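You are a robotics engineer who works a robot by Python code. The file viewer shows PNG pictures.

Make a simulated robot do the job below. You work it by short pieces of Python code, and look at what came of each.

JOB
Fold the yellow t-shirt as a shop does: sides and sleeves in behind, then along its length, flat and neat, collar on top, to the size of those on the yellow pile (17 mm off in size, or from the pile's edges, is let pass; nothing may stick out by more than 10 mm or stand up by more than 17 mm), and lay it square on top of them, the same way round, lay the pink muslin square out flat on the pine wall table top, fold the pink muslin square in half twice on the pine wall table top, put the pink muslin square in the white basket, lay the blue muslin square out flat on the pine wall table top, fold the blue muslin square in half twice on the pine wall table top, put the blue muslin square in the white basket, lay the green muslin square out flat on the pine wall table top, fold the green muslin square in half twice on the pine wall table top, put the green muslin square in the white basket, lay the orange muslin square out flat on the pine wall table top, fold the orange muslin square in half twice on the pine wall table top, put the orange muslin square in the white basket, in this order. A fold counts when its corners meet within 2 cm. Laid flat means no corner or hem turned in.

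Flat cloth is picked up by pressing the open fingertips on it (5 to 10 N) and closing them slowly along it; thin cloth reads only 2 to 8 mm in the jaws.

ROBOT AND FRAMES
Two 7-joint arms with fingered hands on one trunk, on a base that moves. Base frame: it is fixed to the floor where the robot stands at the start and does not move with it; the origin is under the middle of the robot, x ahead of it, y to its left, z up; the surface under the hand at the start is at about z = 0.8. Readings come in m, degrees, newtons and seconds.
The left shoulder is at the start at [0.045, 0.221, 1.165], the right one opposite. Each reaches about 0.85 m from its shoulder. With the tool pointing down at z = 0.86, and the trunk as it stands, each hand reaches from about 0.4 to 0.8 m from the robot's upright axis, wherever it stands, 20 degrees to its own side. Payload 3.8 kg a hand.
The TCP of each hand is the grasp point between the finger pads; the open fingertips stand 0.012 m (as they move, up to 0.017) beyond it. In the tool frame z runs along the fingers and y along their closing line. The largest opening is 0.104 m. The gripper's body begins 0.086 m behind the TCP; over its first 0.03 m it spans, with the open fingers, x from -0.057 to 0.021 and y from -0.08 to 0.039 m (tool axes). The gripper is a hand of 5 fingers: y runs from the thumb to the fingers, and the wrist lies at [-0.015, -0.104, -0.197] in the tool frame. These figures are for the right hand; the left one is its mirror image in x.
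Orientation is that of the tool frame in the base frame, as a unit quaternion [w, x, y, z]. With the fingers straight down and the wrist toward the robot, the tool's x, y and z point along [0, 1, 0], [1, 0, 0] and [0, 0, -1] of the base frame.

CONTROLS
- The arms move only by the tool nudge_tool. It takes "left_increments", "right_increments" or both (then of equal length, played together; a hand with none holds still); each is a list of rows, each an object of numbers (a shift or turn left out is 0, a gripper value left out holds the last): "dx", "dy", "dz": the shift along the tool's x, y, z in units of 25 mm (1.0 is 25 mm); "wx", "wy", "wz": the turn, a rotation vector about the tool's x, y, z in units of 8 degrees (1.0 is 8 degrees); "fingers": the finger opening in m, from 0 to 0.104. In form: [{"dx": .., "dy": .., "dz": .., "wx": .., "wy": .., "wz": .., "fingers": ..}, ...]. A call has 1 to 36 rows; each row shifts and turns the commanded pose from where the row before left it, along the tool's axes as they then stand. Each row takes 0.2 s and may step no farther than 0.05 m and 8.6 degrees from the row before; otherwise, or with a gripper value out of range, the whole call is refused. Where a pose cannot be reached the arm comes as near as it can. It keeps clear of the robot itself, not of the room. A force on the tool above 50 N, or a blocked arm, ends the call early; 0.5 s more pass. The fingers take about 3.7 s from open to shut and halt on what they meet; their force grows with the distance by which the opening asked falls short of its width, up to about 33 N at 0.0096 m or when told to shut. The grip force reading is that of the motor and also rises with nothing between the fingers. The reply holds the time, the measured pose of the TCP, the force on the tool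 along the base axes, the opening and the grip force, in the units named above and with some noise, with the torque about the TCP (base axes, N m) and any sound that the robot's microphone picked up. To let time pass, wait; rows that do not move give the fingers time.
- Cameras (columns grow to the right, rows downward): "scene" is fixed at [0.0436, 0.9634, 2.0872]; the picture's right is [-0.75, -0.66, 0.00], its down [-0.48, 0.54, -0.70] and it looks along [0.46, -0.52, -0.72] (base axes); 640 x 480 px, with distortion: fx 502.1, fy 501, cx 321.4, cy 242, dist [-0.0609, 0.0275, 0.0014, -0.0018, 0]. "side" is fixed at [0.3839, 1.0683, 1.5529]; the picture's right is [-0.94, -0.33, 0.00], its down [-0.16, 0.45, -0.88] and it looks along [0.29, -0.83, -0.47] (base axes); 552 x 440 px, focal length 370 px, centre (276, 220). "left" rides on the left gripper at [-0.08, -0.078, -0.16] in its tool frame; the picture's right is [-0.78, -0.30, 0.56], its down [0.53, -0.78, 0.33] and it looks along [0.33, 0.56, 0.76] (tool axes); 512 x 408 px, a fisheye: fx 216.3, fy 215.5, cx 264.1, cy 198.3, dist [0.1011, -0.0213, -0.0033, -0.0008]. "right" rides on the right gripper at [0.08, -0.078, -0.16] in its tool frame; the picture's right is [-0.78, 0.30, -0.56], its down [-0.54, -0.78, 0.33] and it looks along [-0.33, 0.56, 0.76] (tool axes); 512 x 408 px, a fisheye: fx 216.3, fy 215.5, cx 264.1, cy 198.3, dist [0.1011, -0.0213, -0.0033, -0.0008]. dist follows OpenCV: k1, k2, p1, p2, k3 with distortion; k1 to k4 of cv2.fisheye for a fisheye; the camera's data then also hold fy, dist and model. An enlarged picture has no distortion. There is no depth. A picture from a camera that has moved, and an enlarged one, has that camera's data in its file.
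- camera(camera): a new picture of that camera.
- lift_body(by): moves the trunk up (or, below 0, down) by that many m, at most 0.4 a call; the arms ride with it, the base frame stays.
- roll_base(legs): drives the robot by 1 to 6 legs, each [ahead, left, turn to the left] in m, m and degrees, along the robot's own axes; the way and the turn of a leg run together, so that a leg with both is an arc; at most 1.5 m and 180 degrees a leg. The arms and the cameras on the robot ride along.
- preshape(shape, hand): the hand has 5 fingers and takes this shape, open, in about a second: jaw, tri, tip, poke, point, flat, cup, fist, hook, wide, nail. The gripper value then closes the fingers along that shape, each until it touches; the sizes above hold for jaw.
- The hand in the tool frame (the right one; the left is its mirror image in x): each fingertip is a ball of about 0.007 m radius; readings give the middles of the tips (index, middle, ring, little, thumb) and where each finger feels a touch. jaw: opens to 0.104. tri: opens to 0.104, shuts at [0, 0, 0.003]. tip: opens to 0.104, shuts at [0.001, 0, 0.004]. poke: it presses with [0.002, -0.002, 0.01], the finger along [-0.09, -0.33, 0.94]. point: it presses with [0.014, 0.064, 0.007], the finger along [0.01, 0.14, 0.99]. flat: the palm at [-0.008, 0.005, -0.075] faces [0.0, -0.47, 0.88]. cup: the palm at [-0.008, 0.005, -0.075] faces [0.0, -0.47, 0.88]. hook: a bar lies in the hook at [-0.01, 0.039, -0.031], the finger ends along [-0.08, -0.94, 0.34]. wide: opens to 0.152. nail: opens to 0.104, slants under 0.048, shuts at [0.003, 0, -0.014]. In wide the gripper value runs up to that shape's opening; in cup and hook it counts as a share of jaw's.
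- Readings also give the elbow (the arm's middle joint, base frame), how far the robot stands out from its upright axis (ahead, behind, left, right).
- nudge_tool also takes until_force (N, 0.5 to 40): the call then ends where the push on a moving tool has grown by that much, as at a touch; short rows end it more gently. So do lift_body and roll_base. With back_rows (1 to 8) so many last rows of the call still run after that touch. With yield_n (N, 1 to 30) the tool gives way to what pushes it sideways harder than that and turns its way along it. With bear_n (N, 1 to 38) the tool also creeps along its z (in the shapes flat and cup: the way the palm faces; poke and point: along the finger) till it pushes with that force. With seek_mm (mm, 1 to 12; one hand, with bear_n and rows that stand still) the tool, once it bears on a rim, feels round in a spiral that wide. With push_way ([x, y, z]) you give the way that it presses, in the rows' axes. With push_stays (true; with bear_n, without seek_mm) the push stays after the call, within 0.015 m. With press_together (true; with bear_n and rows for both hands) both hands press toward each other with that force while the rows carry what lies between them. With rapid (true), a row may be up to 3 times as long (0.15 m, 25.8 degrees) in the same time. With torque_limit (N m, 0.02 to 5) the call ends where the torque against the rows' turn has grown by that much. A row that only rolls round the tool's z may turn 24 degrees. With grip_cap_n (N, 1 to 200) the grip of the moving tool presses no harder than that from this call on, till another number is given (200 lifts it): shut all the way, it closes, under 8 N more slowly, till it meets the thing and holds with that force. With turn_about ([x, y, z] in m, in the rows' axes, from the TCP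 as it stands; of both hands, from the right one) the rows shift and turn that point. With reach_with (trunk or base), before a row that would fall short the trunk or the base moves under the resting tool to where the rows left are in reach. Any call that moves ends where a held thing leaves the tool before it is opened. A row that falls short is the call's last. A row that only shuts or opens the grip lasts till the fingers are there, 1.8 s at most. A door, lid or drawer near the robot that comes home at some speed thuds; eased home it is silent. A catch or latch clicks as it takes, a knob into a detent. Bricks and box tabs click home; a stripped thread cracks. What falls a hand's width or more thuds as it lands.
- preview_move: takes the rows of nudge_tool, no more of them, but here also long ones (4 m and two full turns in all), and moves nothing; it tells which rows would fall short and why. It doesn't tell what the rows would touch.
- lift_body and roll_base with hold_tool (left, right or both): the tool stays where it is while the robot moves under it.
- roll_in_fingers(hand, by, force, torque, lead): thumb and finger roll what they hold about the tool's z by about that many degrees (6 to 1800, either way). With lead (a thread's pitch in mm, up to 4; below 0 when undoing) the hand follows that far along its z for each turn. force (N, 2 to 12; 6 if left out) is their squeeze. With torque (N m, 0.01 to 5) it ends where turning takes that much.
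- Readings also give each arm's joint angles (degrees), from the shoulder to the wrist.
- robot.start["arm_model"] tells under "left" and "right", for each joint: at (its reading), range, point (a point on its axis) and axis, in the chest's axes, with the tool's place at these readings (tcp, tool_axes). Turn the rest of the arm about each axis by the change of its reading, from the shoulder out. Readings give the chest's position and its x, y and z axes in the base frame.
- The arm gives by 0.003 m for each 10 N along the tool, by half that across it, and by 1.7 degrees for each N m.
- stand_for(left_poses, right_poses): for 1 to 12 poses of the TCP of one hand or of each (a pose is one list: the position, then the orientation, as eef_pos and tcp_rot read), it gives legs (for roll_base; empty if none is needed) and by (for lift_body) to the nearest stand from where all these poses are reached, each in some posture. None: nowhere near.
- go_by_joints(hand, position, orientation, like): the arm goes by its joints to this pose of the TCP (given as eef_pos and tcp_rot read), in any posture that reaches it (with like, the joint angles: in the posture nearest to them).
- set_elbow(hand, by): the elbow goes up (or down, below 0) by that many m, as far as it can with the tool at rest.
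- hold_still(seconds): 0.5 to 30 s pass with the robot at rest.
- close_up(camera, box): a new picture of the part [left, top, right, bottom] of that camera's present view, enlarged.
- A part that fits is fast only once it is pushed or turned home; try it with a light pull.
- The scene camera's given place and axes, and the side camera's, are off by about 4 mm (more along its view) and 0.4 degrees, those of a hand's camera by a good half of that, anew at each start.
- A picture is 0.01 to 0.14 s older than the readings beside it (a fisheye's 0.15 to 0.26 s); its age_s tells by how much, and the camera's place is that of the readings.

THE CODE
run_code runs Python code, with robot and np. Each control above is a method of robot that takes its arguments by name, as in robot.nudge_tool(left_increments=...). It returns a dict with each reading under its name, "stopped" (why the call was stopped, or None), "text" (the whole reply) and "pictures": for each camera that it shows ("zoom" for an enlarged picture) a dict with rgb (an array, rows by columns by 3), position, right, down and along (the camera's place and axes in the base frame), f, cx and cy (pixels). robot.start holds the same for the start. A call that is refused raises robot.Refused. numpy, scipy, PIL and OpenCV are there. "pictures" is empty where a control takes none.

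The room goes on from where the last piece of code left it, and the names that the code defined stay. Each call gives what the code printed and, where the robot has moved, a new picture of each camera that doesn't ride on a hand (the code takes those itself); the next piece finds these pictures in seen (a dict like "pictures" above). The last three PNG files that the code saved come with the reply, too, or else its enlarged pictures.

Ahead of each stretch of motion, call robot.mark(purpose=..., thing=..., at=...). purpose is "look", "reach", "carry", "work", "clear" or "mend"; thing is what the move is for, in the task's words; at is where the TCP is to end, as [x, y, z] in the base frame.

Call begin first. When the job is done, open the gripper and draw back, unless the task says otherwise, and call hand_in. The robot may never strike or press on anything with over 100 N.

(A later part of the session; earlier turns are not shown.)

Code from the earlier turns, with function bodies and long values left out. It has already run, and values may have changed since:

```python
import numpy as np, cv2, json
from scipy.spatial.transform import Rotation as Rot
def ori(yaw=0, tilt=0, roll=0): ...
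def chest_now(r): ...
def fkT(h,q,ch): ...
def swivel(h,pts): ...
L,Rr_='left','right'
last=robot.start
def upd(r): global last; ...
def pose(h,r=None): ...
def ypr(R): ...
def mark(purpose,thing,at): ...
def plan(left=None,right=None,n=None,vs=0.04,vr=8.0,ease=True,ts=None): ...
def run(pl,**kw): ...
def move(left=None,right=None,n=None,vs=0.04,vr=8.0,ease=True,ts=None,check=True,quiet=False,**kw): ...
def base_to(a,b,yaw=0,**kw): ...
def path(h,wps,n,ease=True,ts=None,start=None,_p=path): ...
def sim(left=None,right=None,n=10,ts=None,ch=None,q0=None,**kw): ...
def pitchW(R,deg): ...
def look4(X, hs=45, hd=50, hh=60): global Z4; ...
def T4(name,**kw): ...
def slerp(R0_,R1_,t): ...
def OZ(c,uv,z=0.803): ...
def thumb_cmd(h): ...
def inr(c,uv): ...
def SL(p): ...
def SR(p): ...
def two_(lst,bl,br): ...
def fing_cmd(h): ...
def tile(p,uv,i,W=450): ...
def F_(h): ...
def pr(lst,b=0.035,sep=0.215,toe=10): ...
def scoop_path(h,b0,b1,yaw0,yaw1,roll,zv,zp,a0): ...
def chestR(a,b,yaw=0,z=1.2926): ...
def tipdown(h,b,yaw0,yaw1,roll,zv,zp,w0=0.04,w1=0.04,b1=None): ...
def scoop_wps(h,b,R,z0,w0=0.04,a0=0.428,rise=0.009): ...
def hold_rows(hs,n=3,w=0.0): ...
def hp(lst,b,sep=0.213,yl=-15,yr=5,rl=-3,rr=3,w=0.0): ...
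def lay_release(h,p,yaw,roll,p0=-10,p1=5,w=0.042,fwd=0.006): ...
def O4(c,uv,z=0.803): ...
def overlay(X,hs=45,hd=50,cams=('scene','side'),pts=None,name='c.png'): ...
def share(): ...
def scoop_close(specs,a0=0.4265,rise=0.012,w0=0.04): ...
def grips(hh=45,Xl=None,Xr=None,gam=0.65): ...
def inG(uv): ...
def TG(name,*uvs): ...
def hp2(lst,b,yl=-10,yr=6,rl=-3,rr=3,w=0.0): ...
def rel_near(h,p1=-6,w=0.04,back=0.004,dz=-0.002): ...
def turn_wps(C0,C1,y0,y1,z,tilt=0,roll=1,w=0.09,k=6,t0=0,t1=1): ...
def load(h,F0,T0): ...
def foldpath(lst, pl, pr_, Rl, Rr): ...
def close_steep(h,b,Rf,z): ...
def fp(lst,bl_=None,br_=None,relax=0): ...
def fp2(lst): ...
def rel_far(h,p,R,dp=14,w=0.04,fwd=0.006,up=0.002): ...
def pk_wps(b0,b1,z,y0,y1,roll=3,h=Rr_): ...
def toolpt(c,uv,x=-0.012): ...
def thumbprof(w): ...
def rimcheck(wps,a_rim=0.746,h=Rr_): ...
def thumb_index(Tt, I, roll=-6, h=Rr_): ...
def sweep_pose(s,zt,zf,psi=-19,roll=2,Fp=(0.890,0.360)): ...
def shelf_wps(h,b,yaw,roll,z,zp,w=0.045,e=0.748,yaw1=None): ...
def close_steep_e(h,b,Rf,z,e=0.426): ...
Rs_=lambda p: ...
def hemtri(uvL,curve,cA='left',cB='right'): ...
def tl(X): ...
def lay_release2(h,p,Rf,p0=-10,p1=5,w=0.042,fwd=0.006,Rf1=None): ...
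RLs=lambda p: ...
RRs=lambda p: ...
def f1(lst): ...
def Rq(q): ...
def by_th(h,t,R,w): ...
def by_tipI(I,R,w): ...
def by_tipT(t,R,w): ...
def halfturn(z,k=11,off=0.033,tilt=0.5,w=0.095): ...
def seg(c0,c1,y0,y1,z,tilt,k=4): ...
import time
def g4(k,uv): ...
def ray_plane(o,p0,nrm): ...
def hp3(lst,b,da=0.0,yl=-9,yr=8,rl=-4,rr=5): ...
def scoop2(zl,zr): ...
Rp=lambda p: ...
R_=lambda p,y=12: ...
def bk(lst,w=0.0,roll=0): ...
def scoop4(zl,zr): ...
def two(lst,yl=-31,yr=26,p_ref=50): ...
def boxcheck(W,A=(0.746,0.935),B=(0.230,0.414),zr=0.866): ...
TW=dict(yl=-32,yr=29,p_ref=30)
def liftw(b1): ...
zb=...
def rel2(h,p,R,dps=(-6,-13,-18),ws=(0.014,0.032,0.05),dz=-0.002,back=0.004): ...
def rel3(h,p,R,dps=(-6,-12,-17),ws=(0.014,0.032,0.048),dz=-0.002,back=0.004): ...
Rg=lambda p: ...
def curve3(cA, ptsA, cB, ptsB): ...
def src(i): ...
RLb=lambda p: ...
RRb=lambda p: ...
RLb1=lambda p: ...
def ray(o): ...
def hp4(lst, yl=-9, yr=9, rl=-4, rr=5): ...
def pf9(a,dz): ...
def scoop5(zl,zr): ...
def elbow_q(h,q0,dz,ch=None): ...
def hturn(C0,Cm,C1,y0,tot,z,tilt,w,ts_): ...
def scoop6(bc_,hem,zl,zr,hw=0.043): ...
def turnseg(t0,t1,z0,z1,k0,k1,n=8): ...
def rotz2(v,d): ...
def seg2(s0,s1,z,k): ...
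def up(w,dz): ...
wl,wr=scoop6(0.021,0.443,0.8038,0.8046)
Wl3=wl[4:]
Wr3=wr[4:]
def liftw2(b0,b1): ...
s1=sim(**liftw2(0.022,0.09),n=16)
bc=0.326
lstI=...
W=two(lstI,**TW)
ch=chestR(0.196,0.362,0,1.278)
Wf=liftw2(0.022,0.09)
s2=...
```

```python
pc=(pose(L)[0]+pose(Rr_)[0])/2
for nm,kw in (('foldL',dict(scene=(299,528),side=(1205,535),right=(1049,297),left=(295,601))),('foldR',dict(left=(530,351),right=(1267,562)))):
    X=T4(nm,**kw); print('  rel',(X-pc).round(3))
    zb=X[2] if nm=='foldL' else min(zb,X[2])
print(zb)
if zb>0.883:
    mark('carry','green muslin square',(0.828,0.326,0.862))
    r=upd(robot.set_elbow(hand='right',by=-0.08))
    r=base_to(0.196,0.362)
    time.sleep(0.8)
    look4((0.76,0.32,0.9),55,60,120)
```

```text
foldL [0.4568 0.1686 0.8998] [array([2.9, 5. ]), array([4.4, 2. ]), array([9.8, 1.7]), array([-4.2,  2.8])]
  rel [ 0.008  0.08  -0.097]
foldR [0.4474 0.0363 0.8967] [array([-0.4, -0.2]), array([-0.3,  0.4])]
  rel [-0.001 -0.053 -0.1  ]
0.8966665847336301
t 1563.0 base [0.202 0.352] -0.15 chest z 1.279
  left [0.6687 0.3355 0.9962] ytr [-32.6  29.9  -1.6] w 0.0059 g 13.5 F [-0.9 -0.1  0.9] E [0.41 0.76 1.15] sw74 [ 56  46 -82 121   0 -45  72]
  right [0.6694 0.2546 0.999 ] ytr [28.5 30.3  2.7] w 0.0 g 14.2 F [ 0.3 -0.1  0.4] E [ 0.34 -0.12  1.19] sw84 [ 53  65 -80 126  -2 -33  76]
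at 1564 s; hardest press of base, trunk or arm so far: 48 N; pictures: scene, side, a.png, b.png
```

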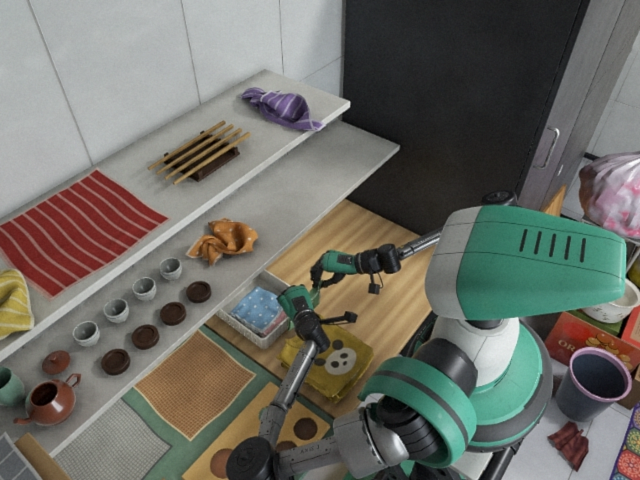

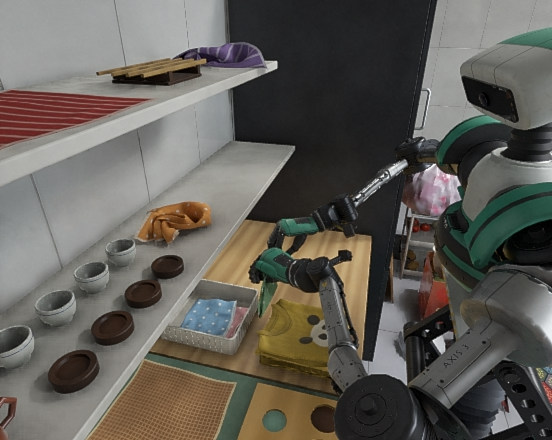

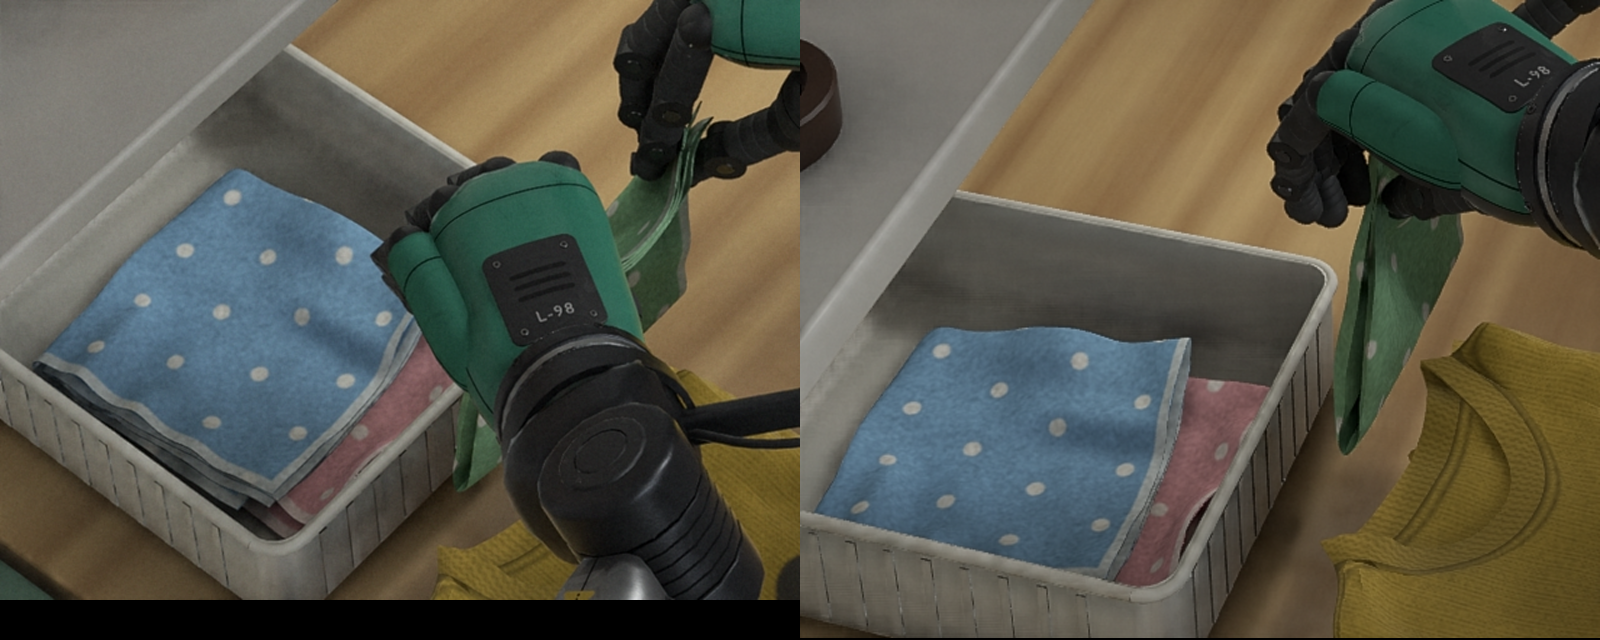

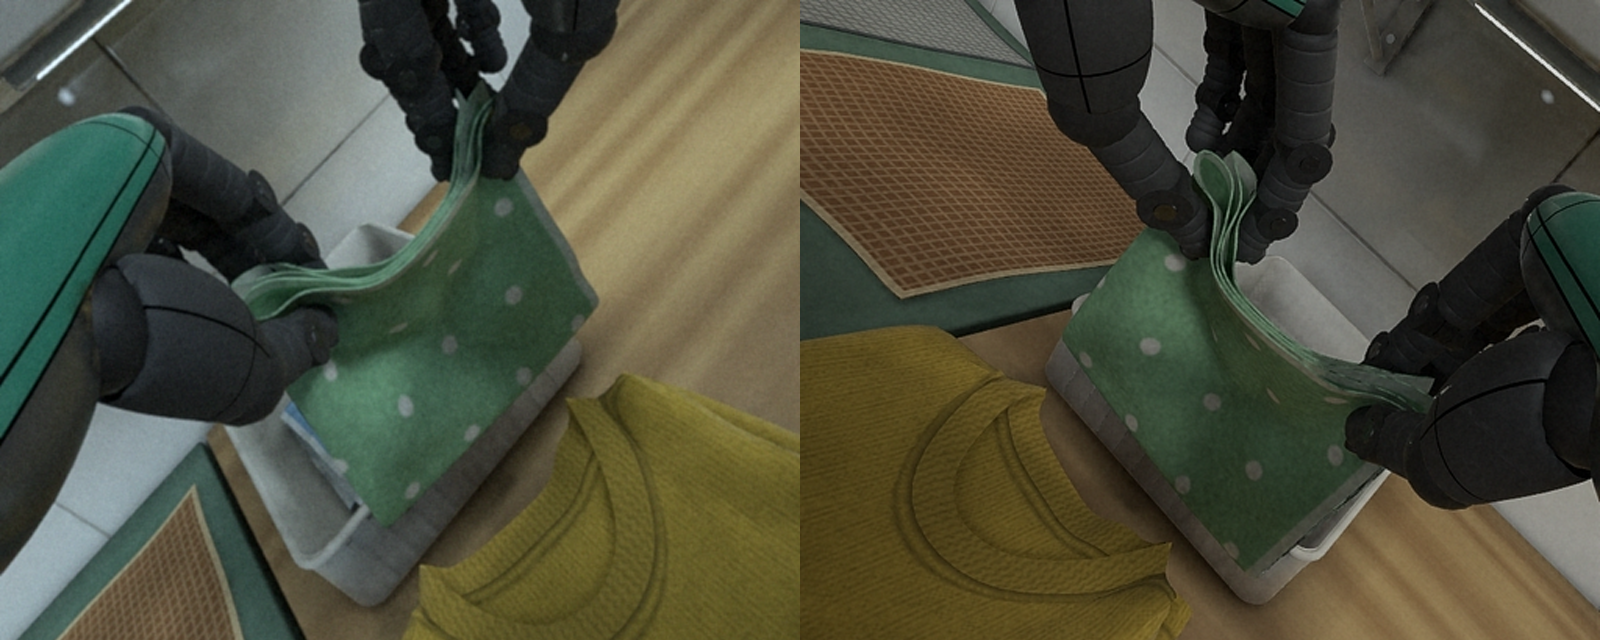

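```python
for c,uv in (('left',(298,562)),('left',(260,500)),('left',(220,425)),('left',(578,340)),('left',(375,228)),('right',(1320,556)),('right',(1360,515)),('right',(1385,485)),('right',(1275,258)),('right',(1075,302))): O4(c,uv,0.864)
for c,uv in (('scene',(290,48)),('scene',(10,375)),('scene',(280,552)),('side',(1330,268)),('side',(1160,597))): O4(c,uv,0.864)
T4('blue dot',scene=(232,198),side=(941,351)); T4('blue dot',scene=(221,312),side=(972,449)); T4('blue dot',scene=(344,256),side=(1080,361));T4('blue dot',scene=(384,318),side=(1143,401)); T4('blue dot',scene=(346,381),side=(1125,470)); T4('blue dot',scene=(298,433),side=(1100,524)); T4('blue dot',scene=(142,300),side=(911,408)); T4('blue dot',scene=(260,374),side=(1034,488))
for nm,kw in (('foldL',dict(scene=(461,490),side=(1346,454),right=(1061,339),left=(388,528))),('foldR',dict(left=(599,303),right=(1247,572)))):
    X=T4(nm,**kw); print('  rel',(X-(pose(L)[0]+pose(Rr_)[0])/2).round(3))
```

```text
left (298, 562) [0.7398 0.422  0.864 ]
left (260, 500) [0.7941 0.4233 0.864 ]
left (220, 425) [0.8839 0.4217 0.864 ]
left (578, 340) [0.6914 0.2491 0.864 ]
left (375, 228) [0.9119 0.2255 0.864 ]
right (1320, 556) [0.7344 0.2266 0.864 ]
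right (1360, 515) [0.7788 0.2231 0.864 ]
right (1385, 485) [0.8164 0.2222 0.864 ]
right (1275, 258) [0.9317 0.4201 0.864 ]
right (1075, 302) [0.7307 0.4231 0.864 ]
scene (290, 48) [0.9129 0.2229 0.864 ]
scene (10, 375) [0.8845 0.4273 0.864 ]
scene (280, 552) [0.7381 0.4232 0.864 ]
side (1330, 268) [0.736  0.2314 0.864 ]
side (1160, 597) [0.7394 0.4278 0.864 ]
blue dot [0.9034 0.2777 0.8183] [array([0.1, 0.1]), array([0.2, 0. ])]
blue dot [0.8678 0.3241 0.8114] [array([0.4, 0.4]), array([-0. , -0.2])]
blue dot [0.8373 0.276  0.8263] [array([0.2, 0.3]), array([ 0.1, -0.1])]
blue dot [0.8031 0.289  0.8227] [array([0.3, 0.3]), array([ 0. , -0.1])]
blue dot [0.8006 0.318  0.8104] [array([0.2, 0.3]), array([ 0.1, -0.1])]
blue dot [0.7978 0.3518 0.8126] [array([0.1, 0.2]), array([ 0.2, -0. ])]
blue dot [0.8649 0.3697 0.8731] [array([-2.5, -2.9]), array([3.2, 2.1])]
blue dot [0.8333 0.3374 0.8098] [array([-0.2, -0.3]), array([0.6, 0.3])]
foldL [0.6804 0.3759 0.8997] [array([2.6, 4.9]), array([5. , 1.9]), array([8.6, 1.3]), array([-5.1,  1.9])]
  rel [ 0.011  0.081 -0.098]
foldR [0.6598 0.2488 0.9072] [array([-0.1, -0. ]), array([-0., -0.])]
  rel [-0.009 -0.046 -0.09 ]
at 1564 s; hardest press of base, trunk or arm so far: 48 N; pictures: none, as the robot has not moved
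```

```python
lstI=[(0.74,0.316,0.987,33,0.082),(0.80,0.316,0.965,35,0.08),(0.86,0.316,0.944,36,0.078),(0.889,0.316,0.924,36,0.077),(0.873,0.319,0.903,35,0.077),(0.85,0.322,0.881,33,0.077)]
W=two(lstI,**TW); rimcheck(W['right'][-2:]); rimcheck(W['left'][-2:],h=L); boxcheck({h:W[h][-3:] for h in W},B=(0.229,0.417))
s2=sim(**W,n=24); print({k:v for k,v in s2[2].items() if v[0]<0.05})
if min(v[0] for v in s2[2].values())>0.01:
    r=move(**W,n=22,ts=[0.2,0.38,0.56,0.71,0.85,1])
    time.sleep(0.5)
    look4((0.86,0.325,0.84),50,55,110)
```

```text
[0.873 0.28  0.904] p34 rim 0.082 shelf 0.062 pile 0.081
[0.85  0.284 0.882] p33 rim 0.063 shelf 0.085 pile 0.059
[0.871 0.356 0.901] p34 rim 0.079 shelf 0.063 pile 0.079
[0.848 0.358 0.879] p33 rim 0.061 shelf 0.086 pile 0.056
[0.889 0.278 0.925]  left 0.060(1) right 0.060(1)
[0.873 0.28  0.904]  left 0.050(2) right 0.043(2)
[0.85  0.284 0.882]  left 0.029(3) right 0.026(3)
err {'left': 0.0002, 'right': 0.0002} arm-arm (0.045, 'cam', 'cam', 23) {('left', 'shelf'): (0.015, 'palm', 7), ('right', 'shelf'): (0.012, 'palm', 7)}
   left [ 51.  23. -74.  63. -11.  -9.  72.] sw69 E [0.44 0.66 1.1 ]
   right [ 51.  29. -73.  66.  -9.  -7.  72.] sw72 E [0.43 0.01 1.11]
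{('left', 'shelf'): (0.015, 'palm', 7), ('left', 'basket'): (0.048, 'knuck', 23), ('right', 'shelf'): (0.012, 'palm', 7)}
t 1568.7 base [0.202 0.351] -0.15 chest z 1.278
  left [0.8488 0.3594 0.8775] ytr [-32.   32.3  -0.4] w 0.0 g 2.9 F [-0.6 -0.2  1. ] E [0.44 0.66 1.1 ] sw69 [ 51  23 -74  63  -8  -9  68]
  right [0.8511 0.2838 0.8813] ytr [29.1 32.7  1.3] w 0.0 g 13.8 F [ 0.6 -0.2  0.4] E [0.43 0.01 1.11] sw71 [ 50  29 -72  67  -8  -7  69]
at 1569 s; hardest press of base, trunk or arm so far: 48 N; pictures: scene, side, a.png, b.png
```

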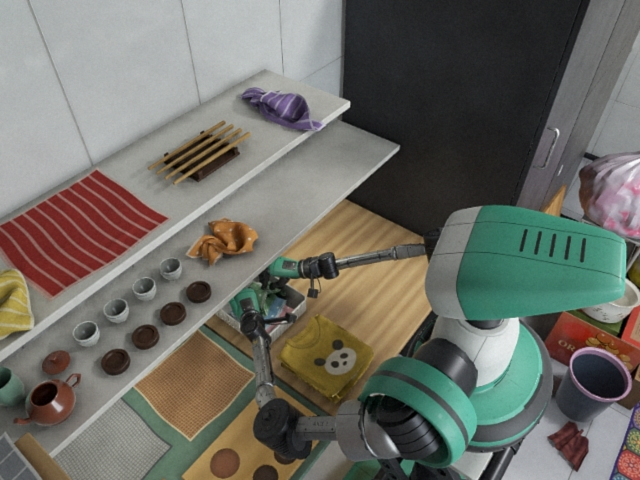

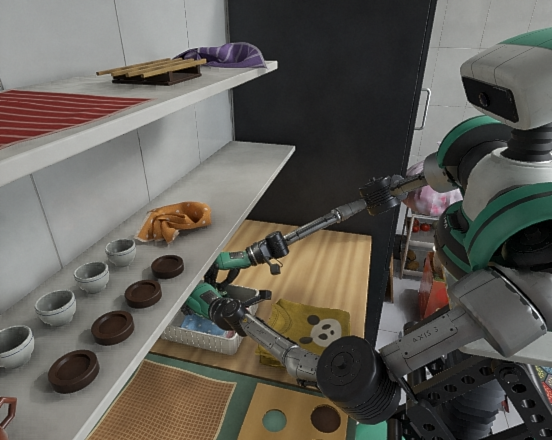

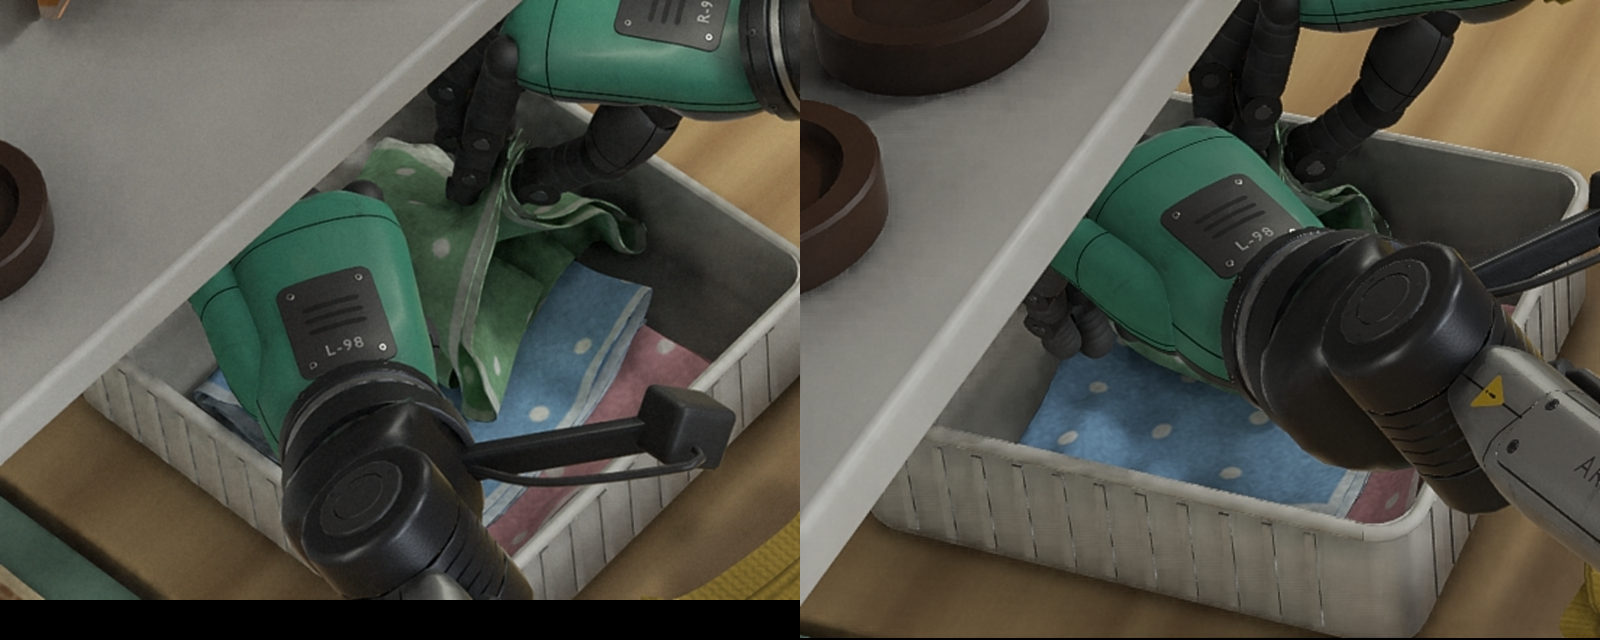

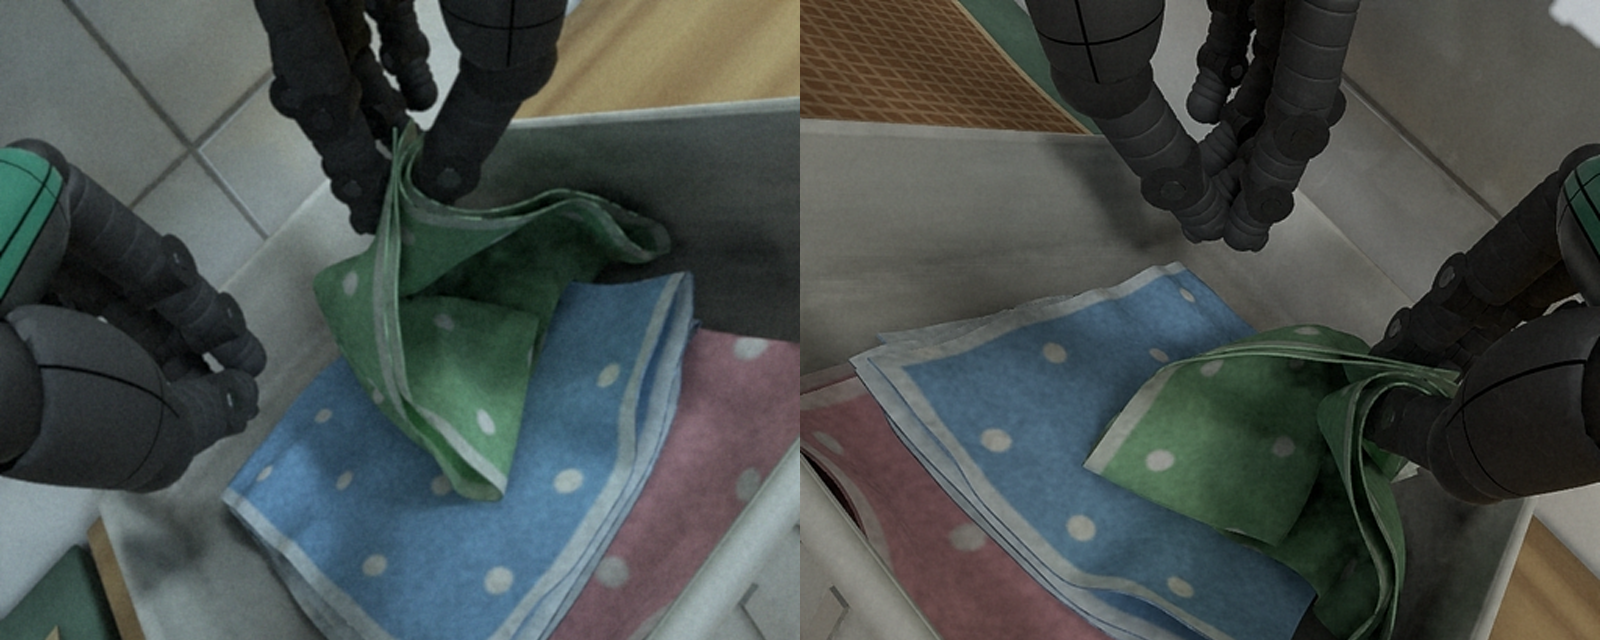

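```python
p_=path.__defaults__[-1]
CWd={L:0.0,Rr_:0.0}
_run_old=run; _path_old=path
def run(pl,**kw):
    r=_run_old(pl,**kw)
    for k,v in pl.items():
        fs=[x['fingers'] for x in v if 'fingers' in x]
        if fs: CWd[k.split('_')[0]]=fs[-1]
    return r
def path(h,wps,n,ease=True,ts=None,start=None):
    out=_path_old(h,wps,n,ease,ts,start)
    if CWd[h]==0 and len(wps[0])>2 and wps[0][2]==0:
        w_=last[h+'_width']; last[h+'_width']=0.0
        try: out=_path_old(h,wps,n,ease,ts,start)
        finally: last[h+'_width']=w_
    return out
lstU=[(0.848,0.288,0.925,33,28),(0.825,0.292,0.957,33,27),(0.795,0.294,0.972,31,25),(0.762,0.294,0.992,29,23),(0.728,0.292,1.008,25,21),(0.69,0.285,1.03,22,20),(0.66,0.275,1.06,22,20)]
Wr=bk(lstU,roll=2)
Wl=[((0.838,0.378,0.92),ori(-32,32,-1),0.008),((0.80,0.395,0.95),ori(-31,31,-1),0.018),((0.765,0.41,0.965),ori(-31,30,-1),0.028),((0.73,0.42,0.975),ori(-32,30,-1),0.038),((0.69,0.43,0.985),ori(-33,30,-1),0.048),((0.66,0.435,0.995),ori(-35,30,-1),0.056),((0.64,0.435,1.0),ori(-36,30,-1),0.06)]
rimcheck(Wr); rimcheck(Wl,h=L)
s=sim(left=Wl,right=Wr,n=22); print({k:v for k,v in s[2].items() if v[0]<0.06})
pl=plan(Wl,Wr,22); print([x.get('fingers') for x in pl['right_increments']][:4])
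```

```text
[0.848 0.288 0.925] p33 rim 0.092 shelf 0.052 pile 0.096
[0.825 0.292 0.957] p33 rim 0.104 shelf 0.038 pile 0.123
[0.795 0.294 0.972] p31 rim 0.108 shelf 0.039 pile 0.116
[0.762 0.294 0.992] p29 rim 0.126 shelf 0.019 pile 0.117
[0.728 0.292 1.008] p25 rim 0.148 shelf 0.011 pile 0.128
[0.69  0.285 1.03 ] p22 rim 0.183 shelf 0.026 pile 0.152
[0.66  0.275 1.06 ] p22 rim 0.223 shelf 0.048 pile 0.182
[0.838 0.378 0.92 ] p32 rim 0.081 shelf 0.054 pile 0.091
[0.8   0.395 0.95 ] p31 rim 0.083 shelf 0.047 pile 0.097
[0.765 0.41  0.965] p30 rim 0.093 shelf 0.046 pile 0.085
[0.73  0.42  0.975] p30 rim 0.109 shelf 0.040 pile 0.085
[0.69  0.43  0.985] p30 rim 0.137 shelf 0.044 pile 0.092
[0.66  0.435 0.995] p30 rim 0.164 shelf 0.062 pile 0.101
[0.64  0.435 1.   ] p30 rim 0.182 shelf 0.079 pile 0.105
err {'left': 0.0002, 'right': 0} arm-arm (0.048, 'cam', 'cam', 0) {('left', 'shelf'): (0.022, 'palm', 11), ('right', 'shelf'): (-0.001, 'palm', 11)}
   left [ 53.  69. -81. 130.  -1. -29.  72.] sw85 E [0.33 0.83 1.2 ]
   right [ 65.  59. -78. 133.  21. -58.  68.] sw80 E [ 0.38 -0.11  1.2 ]
{('left', 'shelf'): (0.022, 'palm', 11), ('left', 'basket'): (0.059, 'knuck', 0), ('right', 'shelf'): (-0.001, 'palm', 11)}
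[0.0, 0.0, 0.0, 0.0]
at 1569 s; hardest press of base, trunk or arm so far: 48 N; pictures: none, as the robot has not moved
```

```python
lstU=[(0.848,0.288,0.925,33,28),(0.825,0.292,0.953,33,27),(0.795,0.294,0.965,33,25),(0.762,0.294,0.98,33,23),(0.728,0.292,0.997,31,21),(0.69,0.285,1.022,27,20),(0.66,0.275,1.055,24,20)]
Wr=bk(lstU,roll=2)
ts=[0.17,0.32,0.44,0.56,0.69,0.84,1]
s=sim(left=Wl,right=Wr,n=24); print({k:v for k,v in s[2].items() if v[0]<0.06})
if min(v[0] for v in s[2].values())>0.007:
    mark('mend','green muslin square',(0.66,0.275,1.055))
    r=move(left=Wl,right=Wr,n=22,ts=ts)
    time.sleep(1.5)
    look4((0.68,0.29,0.96),55,60,110)
```

```text
err {'left': 0.0002, 'right': 0.0002} arm-arm (0.048, 'cam', 'cam', 0) {('left', 'shelf'): (0.022, 'palm', 12), ('right', 'shelf'): (0.015, 'palm', 11)}
   left [ 53.  69. -81. 130.  -1. -29.  72.] sw85 E [0.33 0.83 1.2 ]
   right [ 58.  59. -73. 134.  17. -57.  68.] sw77 E [ 0.37 -0.1   1.19]
{('left', 'shelf'): (0.022, 'palm', 12), ('left', 'basket'): (0.058, 'knuck', 0), ('right', 'shelf'): (0.015, 'palm', 11)}
t 1573.5 base [0.202 0.351] -0.15 chest z 1.278
  left [0.6402 0.4358 1.0001] ytr [-36.  30.  -1.] w 0.0592 g 0.0 F [-0.4 -0.1  0.8] E [0.34 0.83 1.2 ] sw87 [ 56  69 -84 130  -2 -28  74]
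  right [0.661  0.2746 1.0555] ytr [19.8 23.9  1.9] w 0.0 g 14.1 F [ 0.6 -0.1  0.6] E [ 0.37 -0.11  1.19] sw79 [ 61  59 -75 134  17 -57  69]
at 1575 s; hardest press of base, trunk or arm so far: 48 N; pictures: scene, side, a.png, b.png
```

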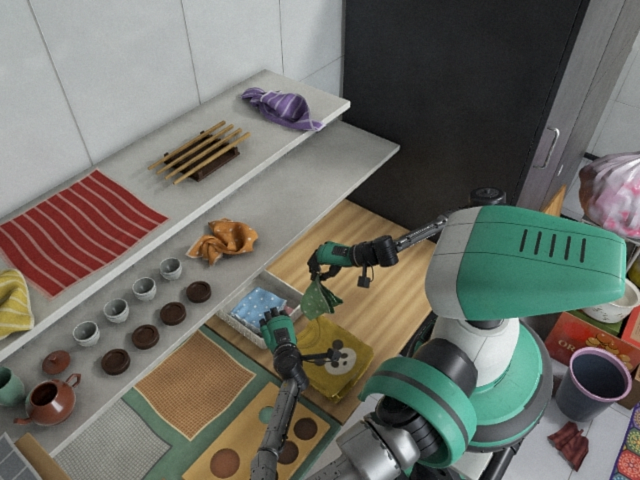

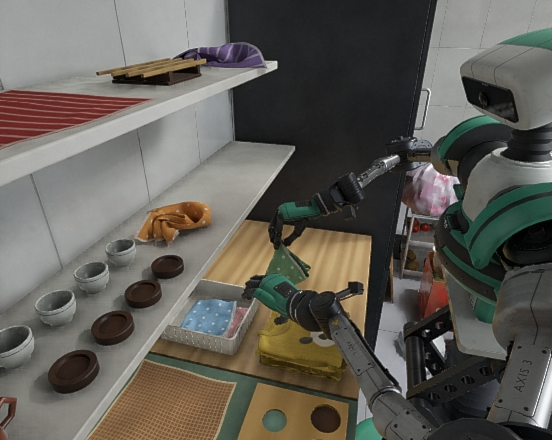

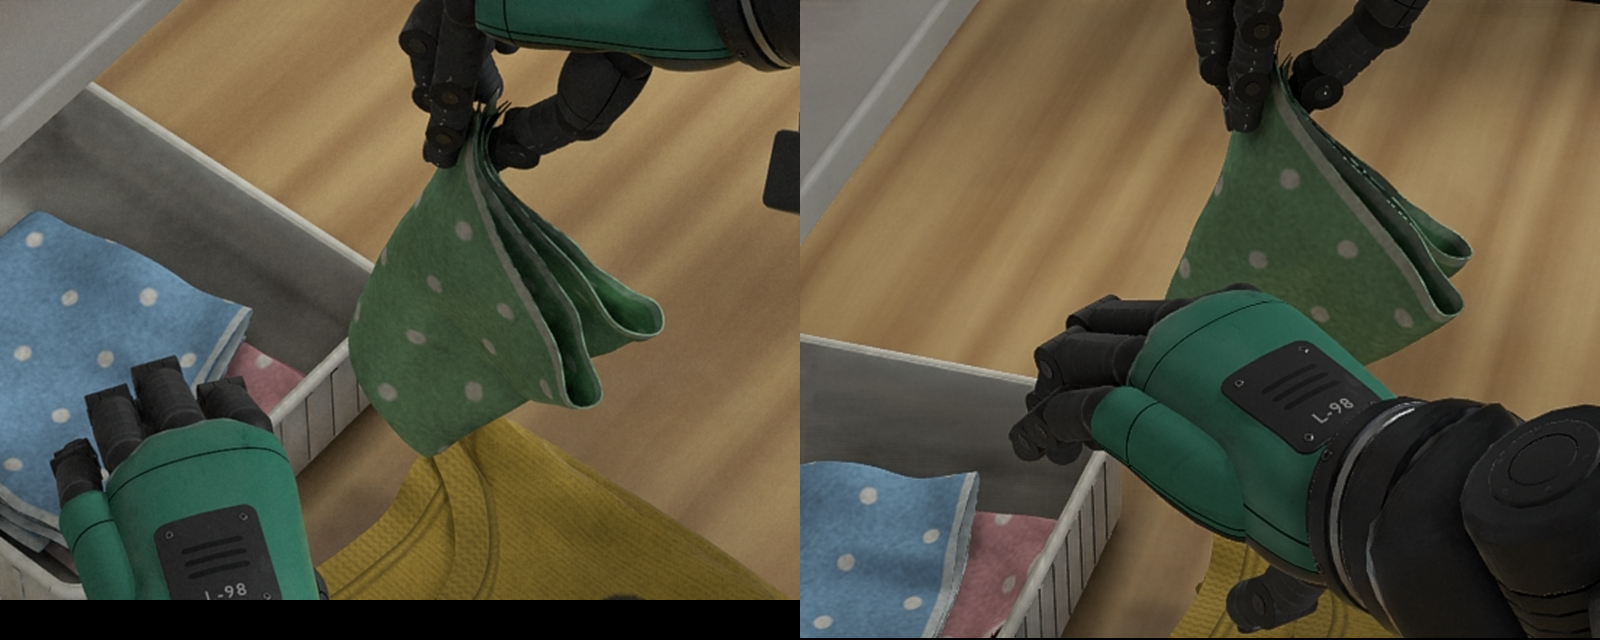

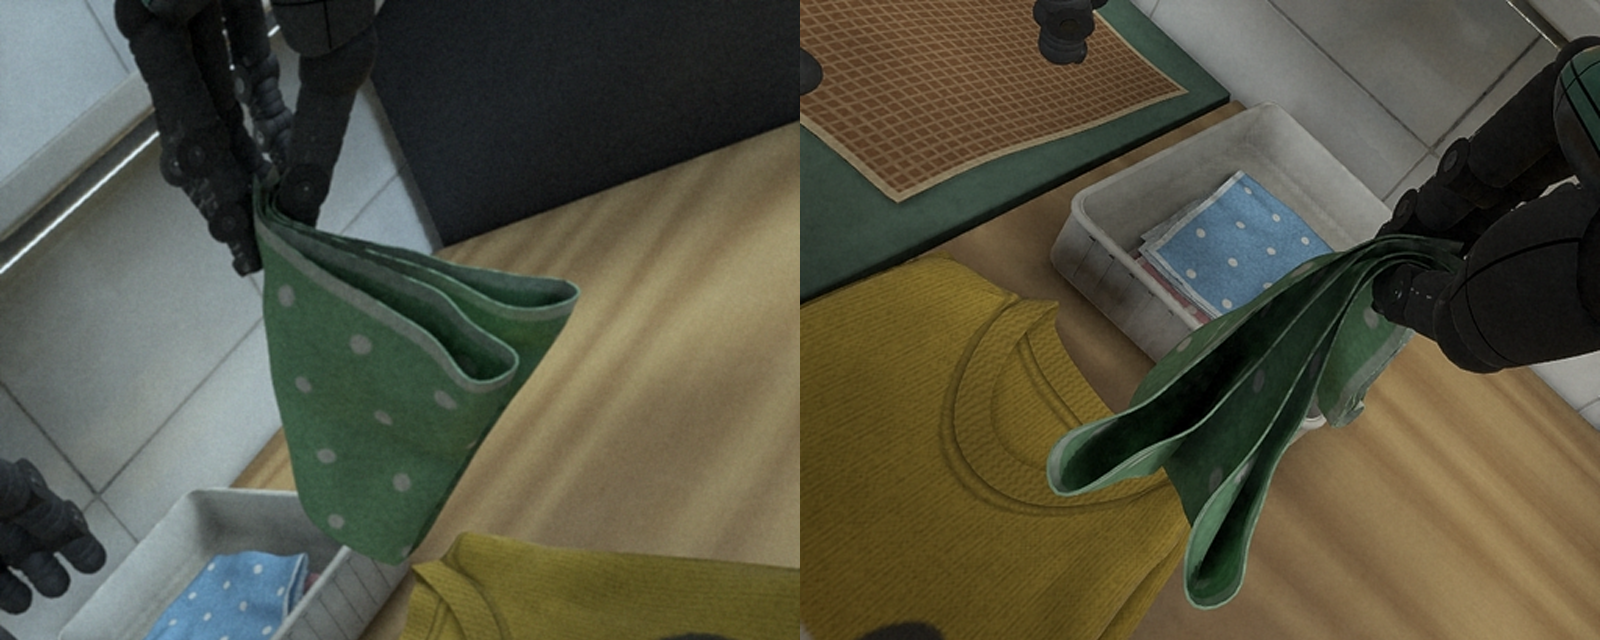

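```python
M1=T4('M1',scene=(588,408),side=(1456,319),left=(503,385),right=(1052,485)); M2=T4('M2',scene=(655,337),side=(1467,263),left=(575,300),right=(1200,605)); Ct=T4('tip',scene=(431,458),left=(398,563))
pR_=pose(Rr_)[0]; print((M1-pR_).round(3),(M2-pR_).round(3),(Ct-pR_).round(3))
def rollY(R,d): return R@Rot.from_rotvec([0,np.radians(d),0]).as_matrix()
for yaw,pt,ro in ((0,15,-35),(-15,15,-35),(10,20,-40),(0,10,-45)):
    R=rollY(ori(yaw,pt,0),ro); print(yaw,pt,ro,R.T.round(2).tolist())
    s=sim(right=[((0.66,0.28,1.055),R,0.0)],n=10); print({k:v for k,v in s[2].items() if v[0]<0.06})
```

```text
M1 [0.5766 0.3078 0.9944] [array([3.5, 3.6]), array([1.8, 1.9]), array([-1.6, -1.2]), array([ 7. , -5.8])]
M2 [0.5807 0.2589 0.9861] [array([ 4.5, -0.8]), array([ 2.5, -0.1]), array([-3.6,  3.7]), array([ 1.6, -4.6])]
tip [0.6525 0.3079 0.9012] [array([ 1.4, -0.6]), array([-0.7,  0.8])]
[-0.084  0.033 -0.061] [-0.08  -0.016 -0.069] [-0.008  0.033 -0.154]
0 15 -35 [[0.15, 0.82, -0.55], [0.97, 0.0, 0.26], [0.21, -0.57, -0.79]]
err {'right': 0} arm-arm (0.006, 'palm', 'cam', 9) {}
   right [  96.   18. -108.  113.   37. -111.   84.] sw101 E [0.51 0.07 1.29]
{('right', 'shelf'): (0.046, 'knuck', 0)}
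-15 15 -35 [[0.36, 0.75, -0.55], [0.93, -0.25, 0.26], [0.06, -0.61, -0.79]]
err {'right': 0} arm-arm (-0.027, 'palm', 'cam', 9) {}
   right [ 102.    9. -113.  101.   53. -113.   96.] sw110 E [0.51 0.11 1.32]
{('right', 'shelf'): (0.046, 'knuck', 0)}
10 20 -40 [[0.08, 0.79, -0.6], [0.93, 0.16, 0.34], [0.37, -0.59, -0.72]]
err {'right': 0} arm-arm (0.02, 'cam', 'cam', 9) {}
   right [  84.   23. -102.  118.   15. -113.   71.] sw90 E [0.5  0.04 1.23]
{('right', 'shelf'): (0.046, 'knuck', 0)}
0 10 -45 [[0.12, 0.71, -0.7], [0.98, 0.0, 0.17], [0.12, -0.71, -0.7]]
err {'right': 0} arm-arm (-0.016, 'palm', 'cam', 9) {}
   right [  96.   12. -109.  105.   42. -114.   77.] sw104 E [0.51 0.1  1.29]
{('right', 'shelf'): (0.045, 'knuck', 0)}
at 1575 s; hardest press of base, trunk or arm so far: 48 N; pictures: none, as the robot has not moved
```

```python
q_now={h:np.array(last[h+'_joint angles']) for h in (L,Rr_)}
ba0,bb0=0.202,0.351
for s_ in (0.3,0.5,0.7,1.0):
    ch=chestR(ba0+(-0.02-ba0)*s_,bb0+(0.15-bb0)*s_,0,1.278); pts=fkT(Rr_,q_now[Rr_],ch)[2]; print(s_,pts[3].round(3),'to corner',np.hypot(max(0.339-pts[3][0],0),max(pts[3][1]+0.295,0)).round(3))
ch=chestR(-0.02,0.15,0,1.278)
Rh=rollY(ori(50,5,0),-42); Re=RRs(50)
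print(ypr(Rh))
Pe=np.array([0.4177,-0.018,0.818]); u45=np.array([0.7071,0.7071,0])
def dg(d,z,s): return (Pe+u45*d+np.array([0,0,z-Pe[2]]),slerp(Rh,Re,s),0.0)
pR0=fkT(Rr_,q_now[Rr_],ch)[0]; pL0=fkT(L,q_now[L],ch)[0]; print(pR0,pL0)
Wr1=[((0.50,0.10,1.035),slerp(pose(Rr_)[1],Rh,0.55),0.0),dg(0.21,0.985,0)]
Wl1=[((0.405,0.26,0.99),ori(-34,30,-1),0.06),((0.385,0.285,0.96),ori(-32,30,-1),0.06)]
s1=sim(left=Wl1,right=Wr1,n=12,ch=ch); print({k:v for k,v in s1[2].items() if v[0]<0.06})
Wr2=[dg(0.205,0.955,0),dg(0.175,0.925,0.1),dg(0.14,0.895,0.28),dg(0.10,0.865,0.5),dg(0.055,0.84,0.75),dg(0,0.818,1)]
s2=sim(right=Wr2,n=20,ch=ch,q0=s1[3]); print({k:v for k,v in s2[2].items() if v[0]<0.06})
```

```text
0.3 [ 0.306 -0.166  1.194] to corner 0.133
0.5 [ 0.262 -0.206  1.194] to corner 0.118
0.7 [ 0.218 -0.246  1.194] to corner 0.131
1.0 [ 0.151 -0.306  1.194] to corner 0.188
[ 45.5129   6.7144 -41.804 ]
[0.439  0.0749 1.0557] [0.418  0.2353 1.0007]
err {'left': 0.0002, 'right': 0} arm-arm (0.092, 'palm', 'cam', 11) {}
   left [ 42.  77. -81. 132. -25. -27.  91.] sw92 E [0.07 0.65 1.21]
   right [ 74.  27. -92.  95.  16. -59.  28.] sw84 E [ 0.26 -0.18  1.19]
{('right', 'fridge'): (0.05, 'elbow', 7)}
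err {'right': 0} arm-arm (0.094, 'palm', 'cam', 0) {}
   right [ 25.  53. -85.  95. -84. -55. 142.] sw92 E [ 0.08 -0.29  1.09]
{('right', 'table'): (0.045, 'knuck', 19)}
at 1575 s; hardest press of base, trunk or arm so far: 48 N; pictures: none, as the robot has not moved
```

```python
mark('mend','green muslin square',tuple(Pe))
r=base_to(-0.02,0.15)
s1=sim(left=Wl1,right=Wr1,n=12); print({k:v for k,v in s1[2].items() if v[0]<0.06})
if min(v[0] for v in s1[2].values())>0.025 and s1[1][0]>0.01:
    r=move(left=Wl1,right=Wr1,n=14)
    time.sleep(2.0)
    look4((0.565,0.135,0.91),55,60,110)
```

```text
t 1577.4 base [-0.016  0.157] -0.55 chest z 1.278
  left [0.4218 0.2341 0.9998] ytr [-36.1  29.9  -1. ] w 0.0592 g 0.0 F [-0.5  0.   0.9] E [0.12 0.63 1.2 ] sw87 [ 56  69 -84 130  -2 -28  74]
  right [0.4421 0.0728 1.0553] ytr [19.7 23.8  1.9] w 0.0 g 14.1 F [ 0.7 -0.3  0.3] E [ 0.15 -0.31  1.19] sw79 [ 61  59 -75 134  17 -57  69]
err {'left': 0.0002, 'right': 0} arm-arm (0.092, 'palm', 'cam', 11) {}
   left [ 42.  78. -81. 133. -26. -27.  92.] sw93 E [0.07 0.65 1.21]
   right [ 74.  27. -92.  96.  15. -59.  28.] sw84 E [ 0.26 -0.18  1.19]
{('right', 'fridge'): (0.049, 'elbow', 7)}
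t 1581.5 base [-0.016  0.157] -0.55 chest z 1.278
  left [0.3847 0.2843 0.9601] ytr [-32.1  30.1  -1. ] w 0.0592 g 0.2 F [-0.7 -0.   1. ] E [0.07 0.65 1.21] sw93 [ 41  78 -80 133 -26 -27  92]
  right [0.5661 0.1296 0.9856] ytr [ 45.8   6.6 -41.8] w 0.0 g 13.9 F [ 0.6 -0.3  0.6] E [ 0.26 -0.18  1.19] sw83 [ 73  27 -92  96  15 -60  27]
at 1582 s; hardest press of base, trunk or arm so far: 48 N; pictures: scene, side, a.png, b.png
```

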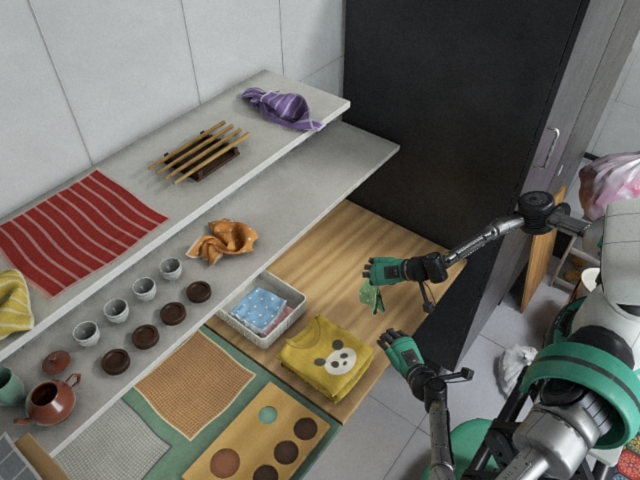

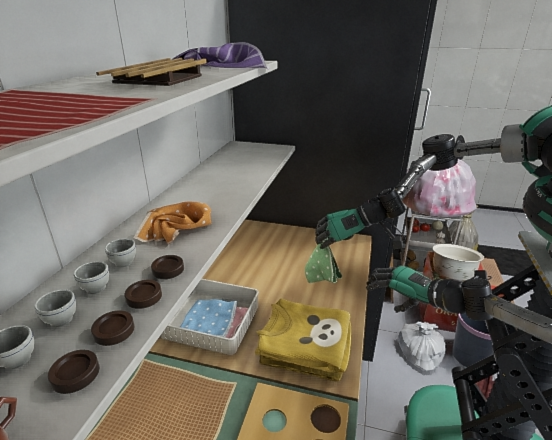

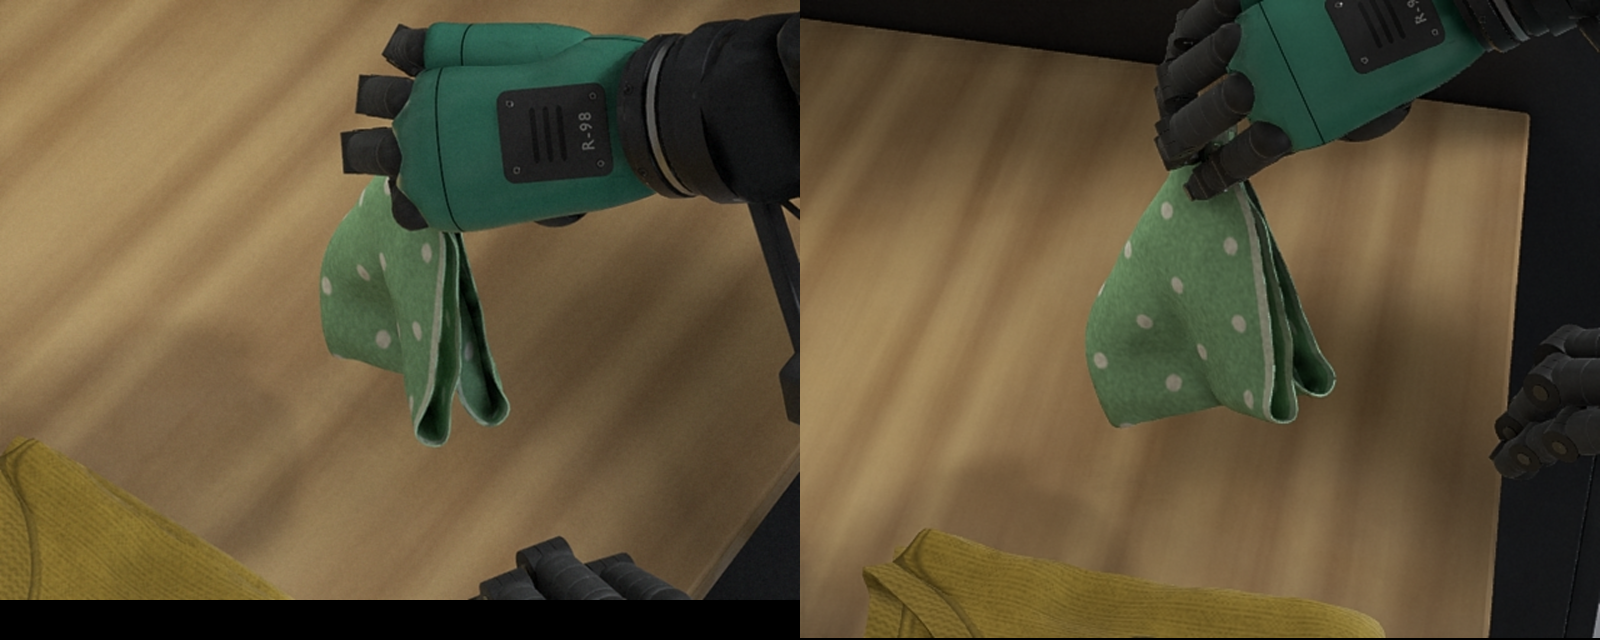

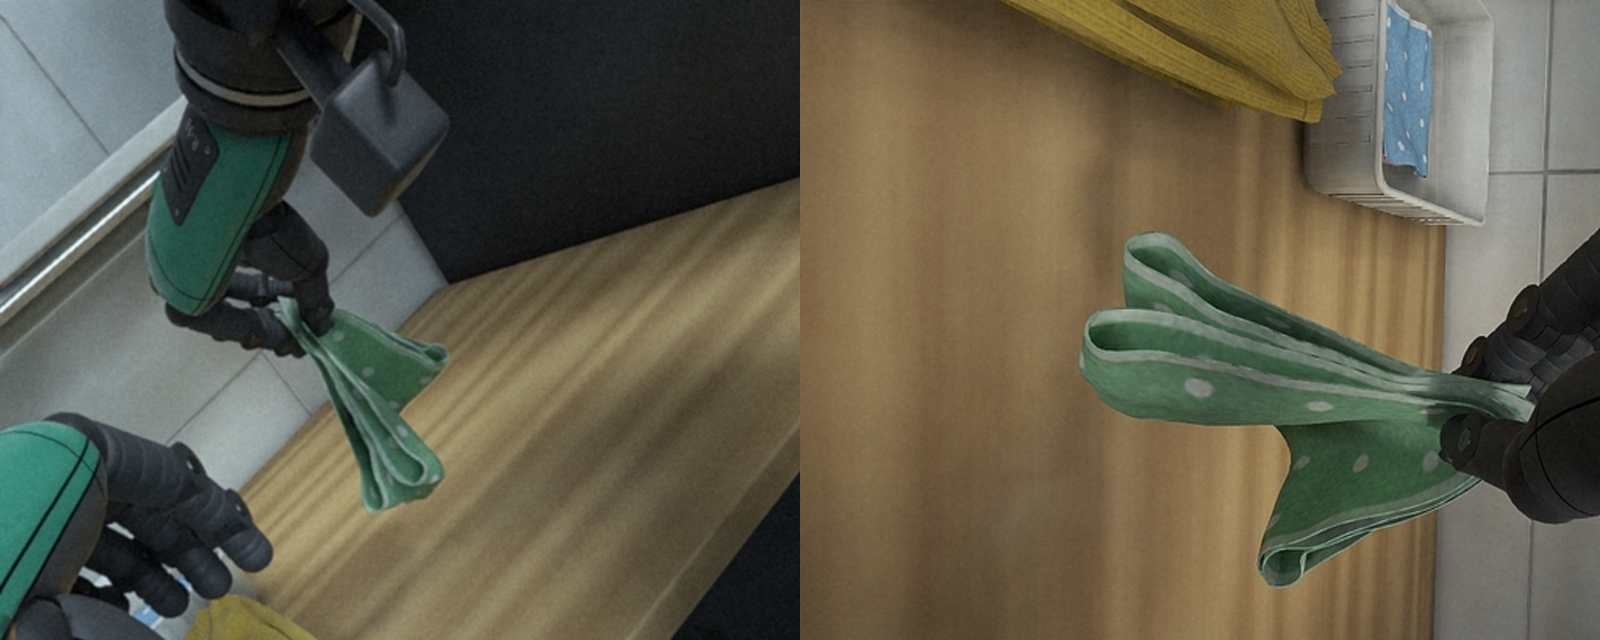

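```python
pR_=pose(Rr_)[0]
M1=T4('M1',scene=(433,446),side=(1283,423),left=(376,511),right=(1130,244)); M2=T4('M2',scene=(497,425),side=(1327,396),left=(432,484),right=(1086,325)); M3=T4('M3',left=(445,352),right=(1275,585)); Ct=T4('tip',scene=(334,357),side=(1116,428))
for X in (M1,M2,M3,Ct): d=X-pR_; print(d.round(3),np.degrees(np.arctan2(d[1],d[0])).round(0),np.linalg.norm(d).round(3))
grips(45)
```

```text
M1 [0.5216 0.1764 0.8919] [array([0.4, 1.6]), array([1.9, 2.3]), array([0.1, 0.1]), array([5.9, 2.8])]
M2 [0.5063 0.1509 0.89  ] [array([2.1, 3.1]), array([0.5, 3.1]), array([-4.7, -0.4]), array([-1. ,  8.6])]
M3 [0.5657 0.0569 0.9086] [array([-0.3,  0.2]), array([-0.4,  0.7])]
tip [0.6019 0.1244 0.8347] [array([-0.7, -1.3]), array([1.1, 0.9])]
[-0.044  0.047 -0.094] 134.0 0.114
[-0.06   0.021 -0.096] 160.0 0.115
[-0.    -0.073 -0.077] -90.0 0.106
[ 0.036 -0.005 -0.151] -8.0 0.155
at 1582 s; hardest press of base, trunk or arm so far: 48 N; pictures: c.png
```

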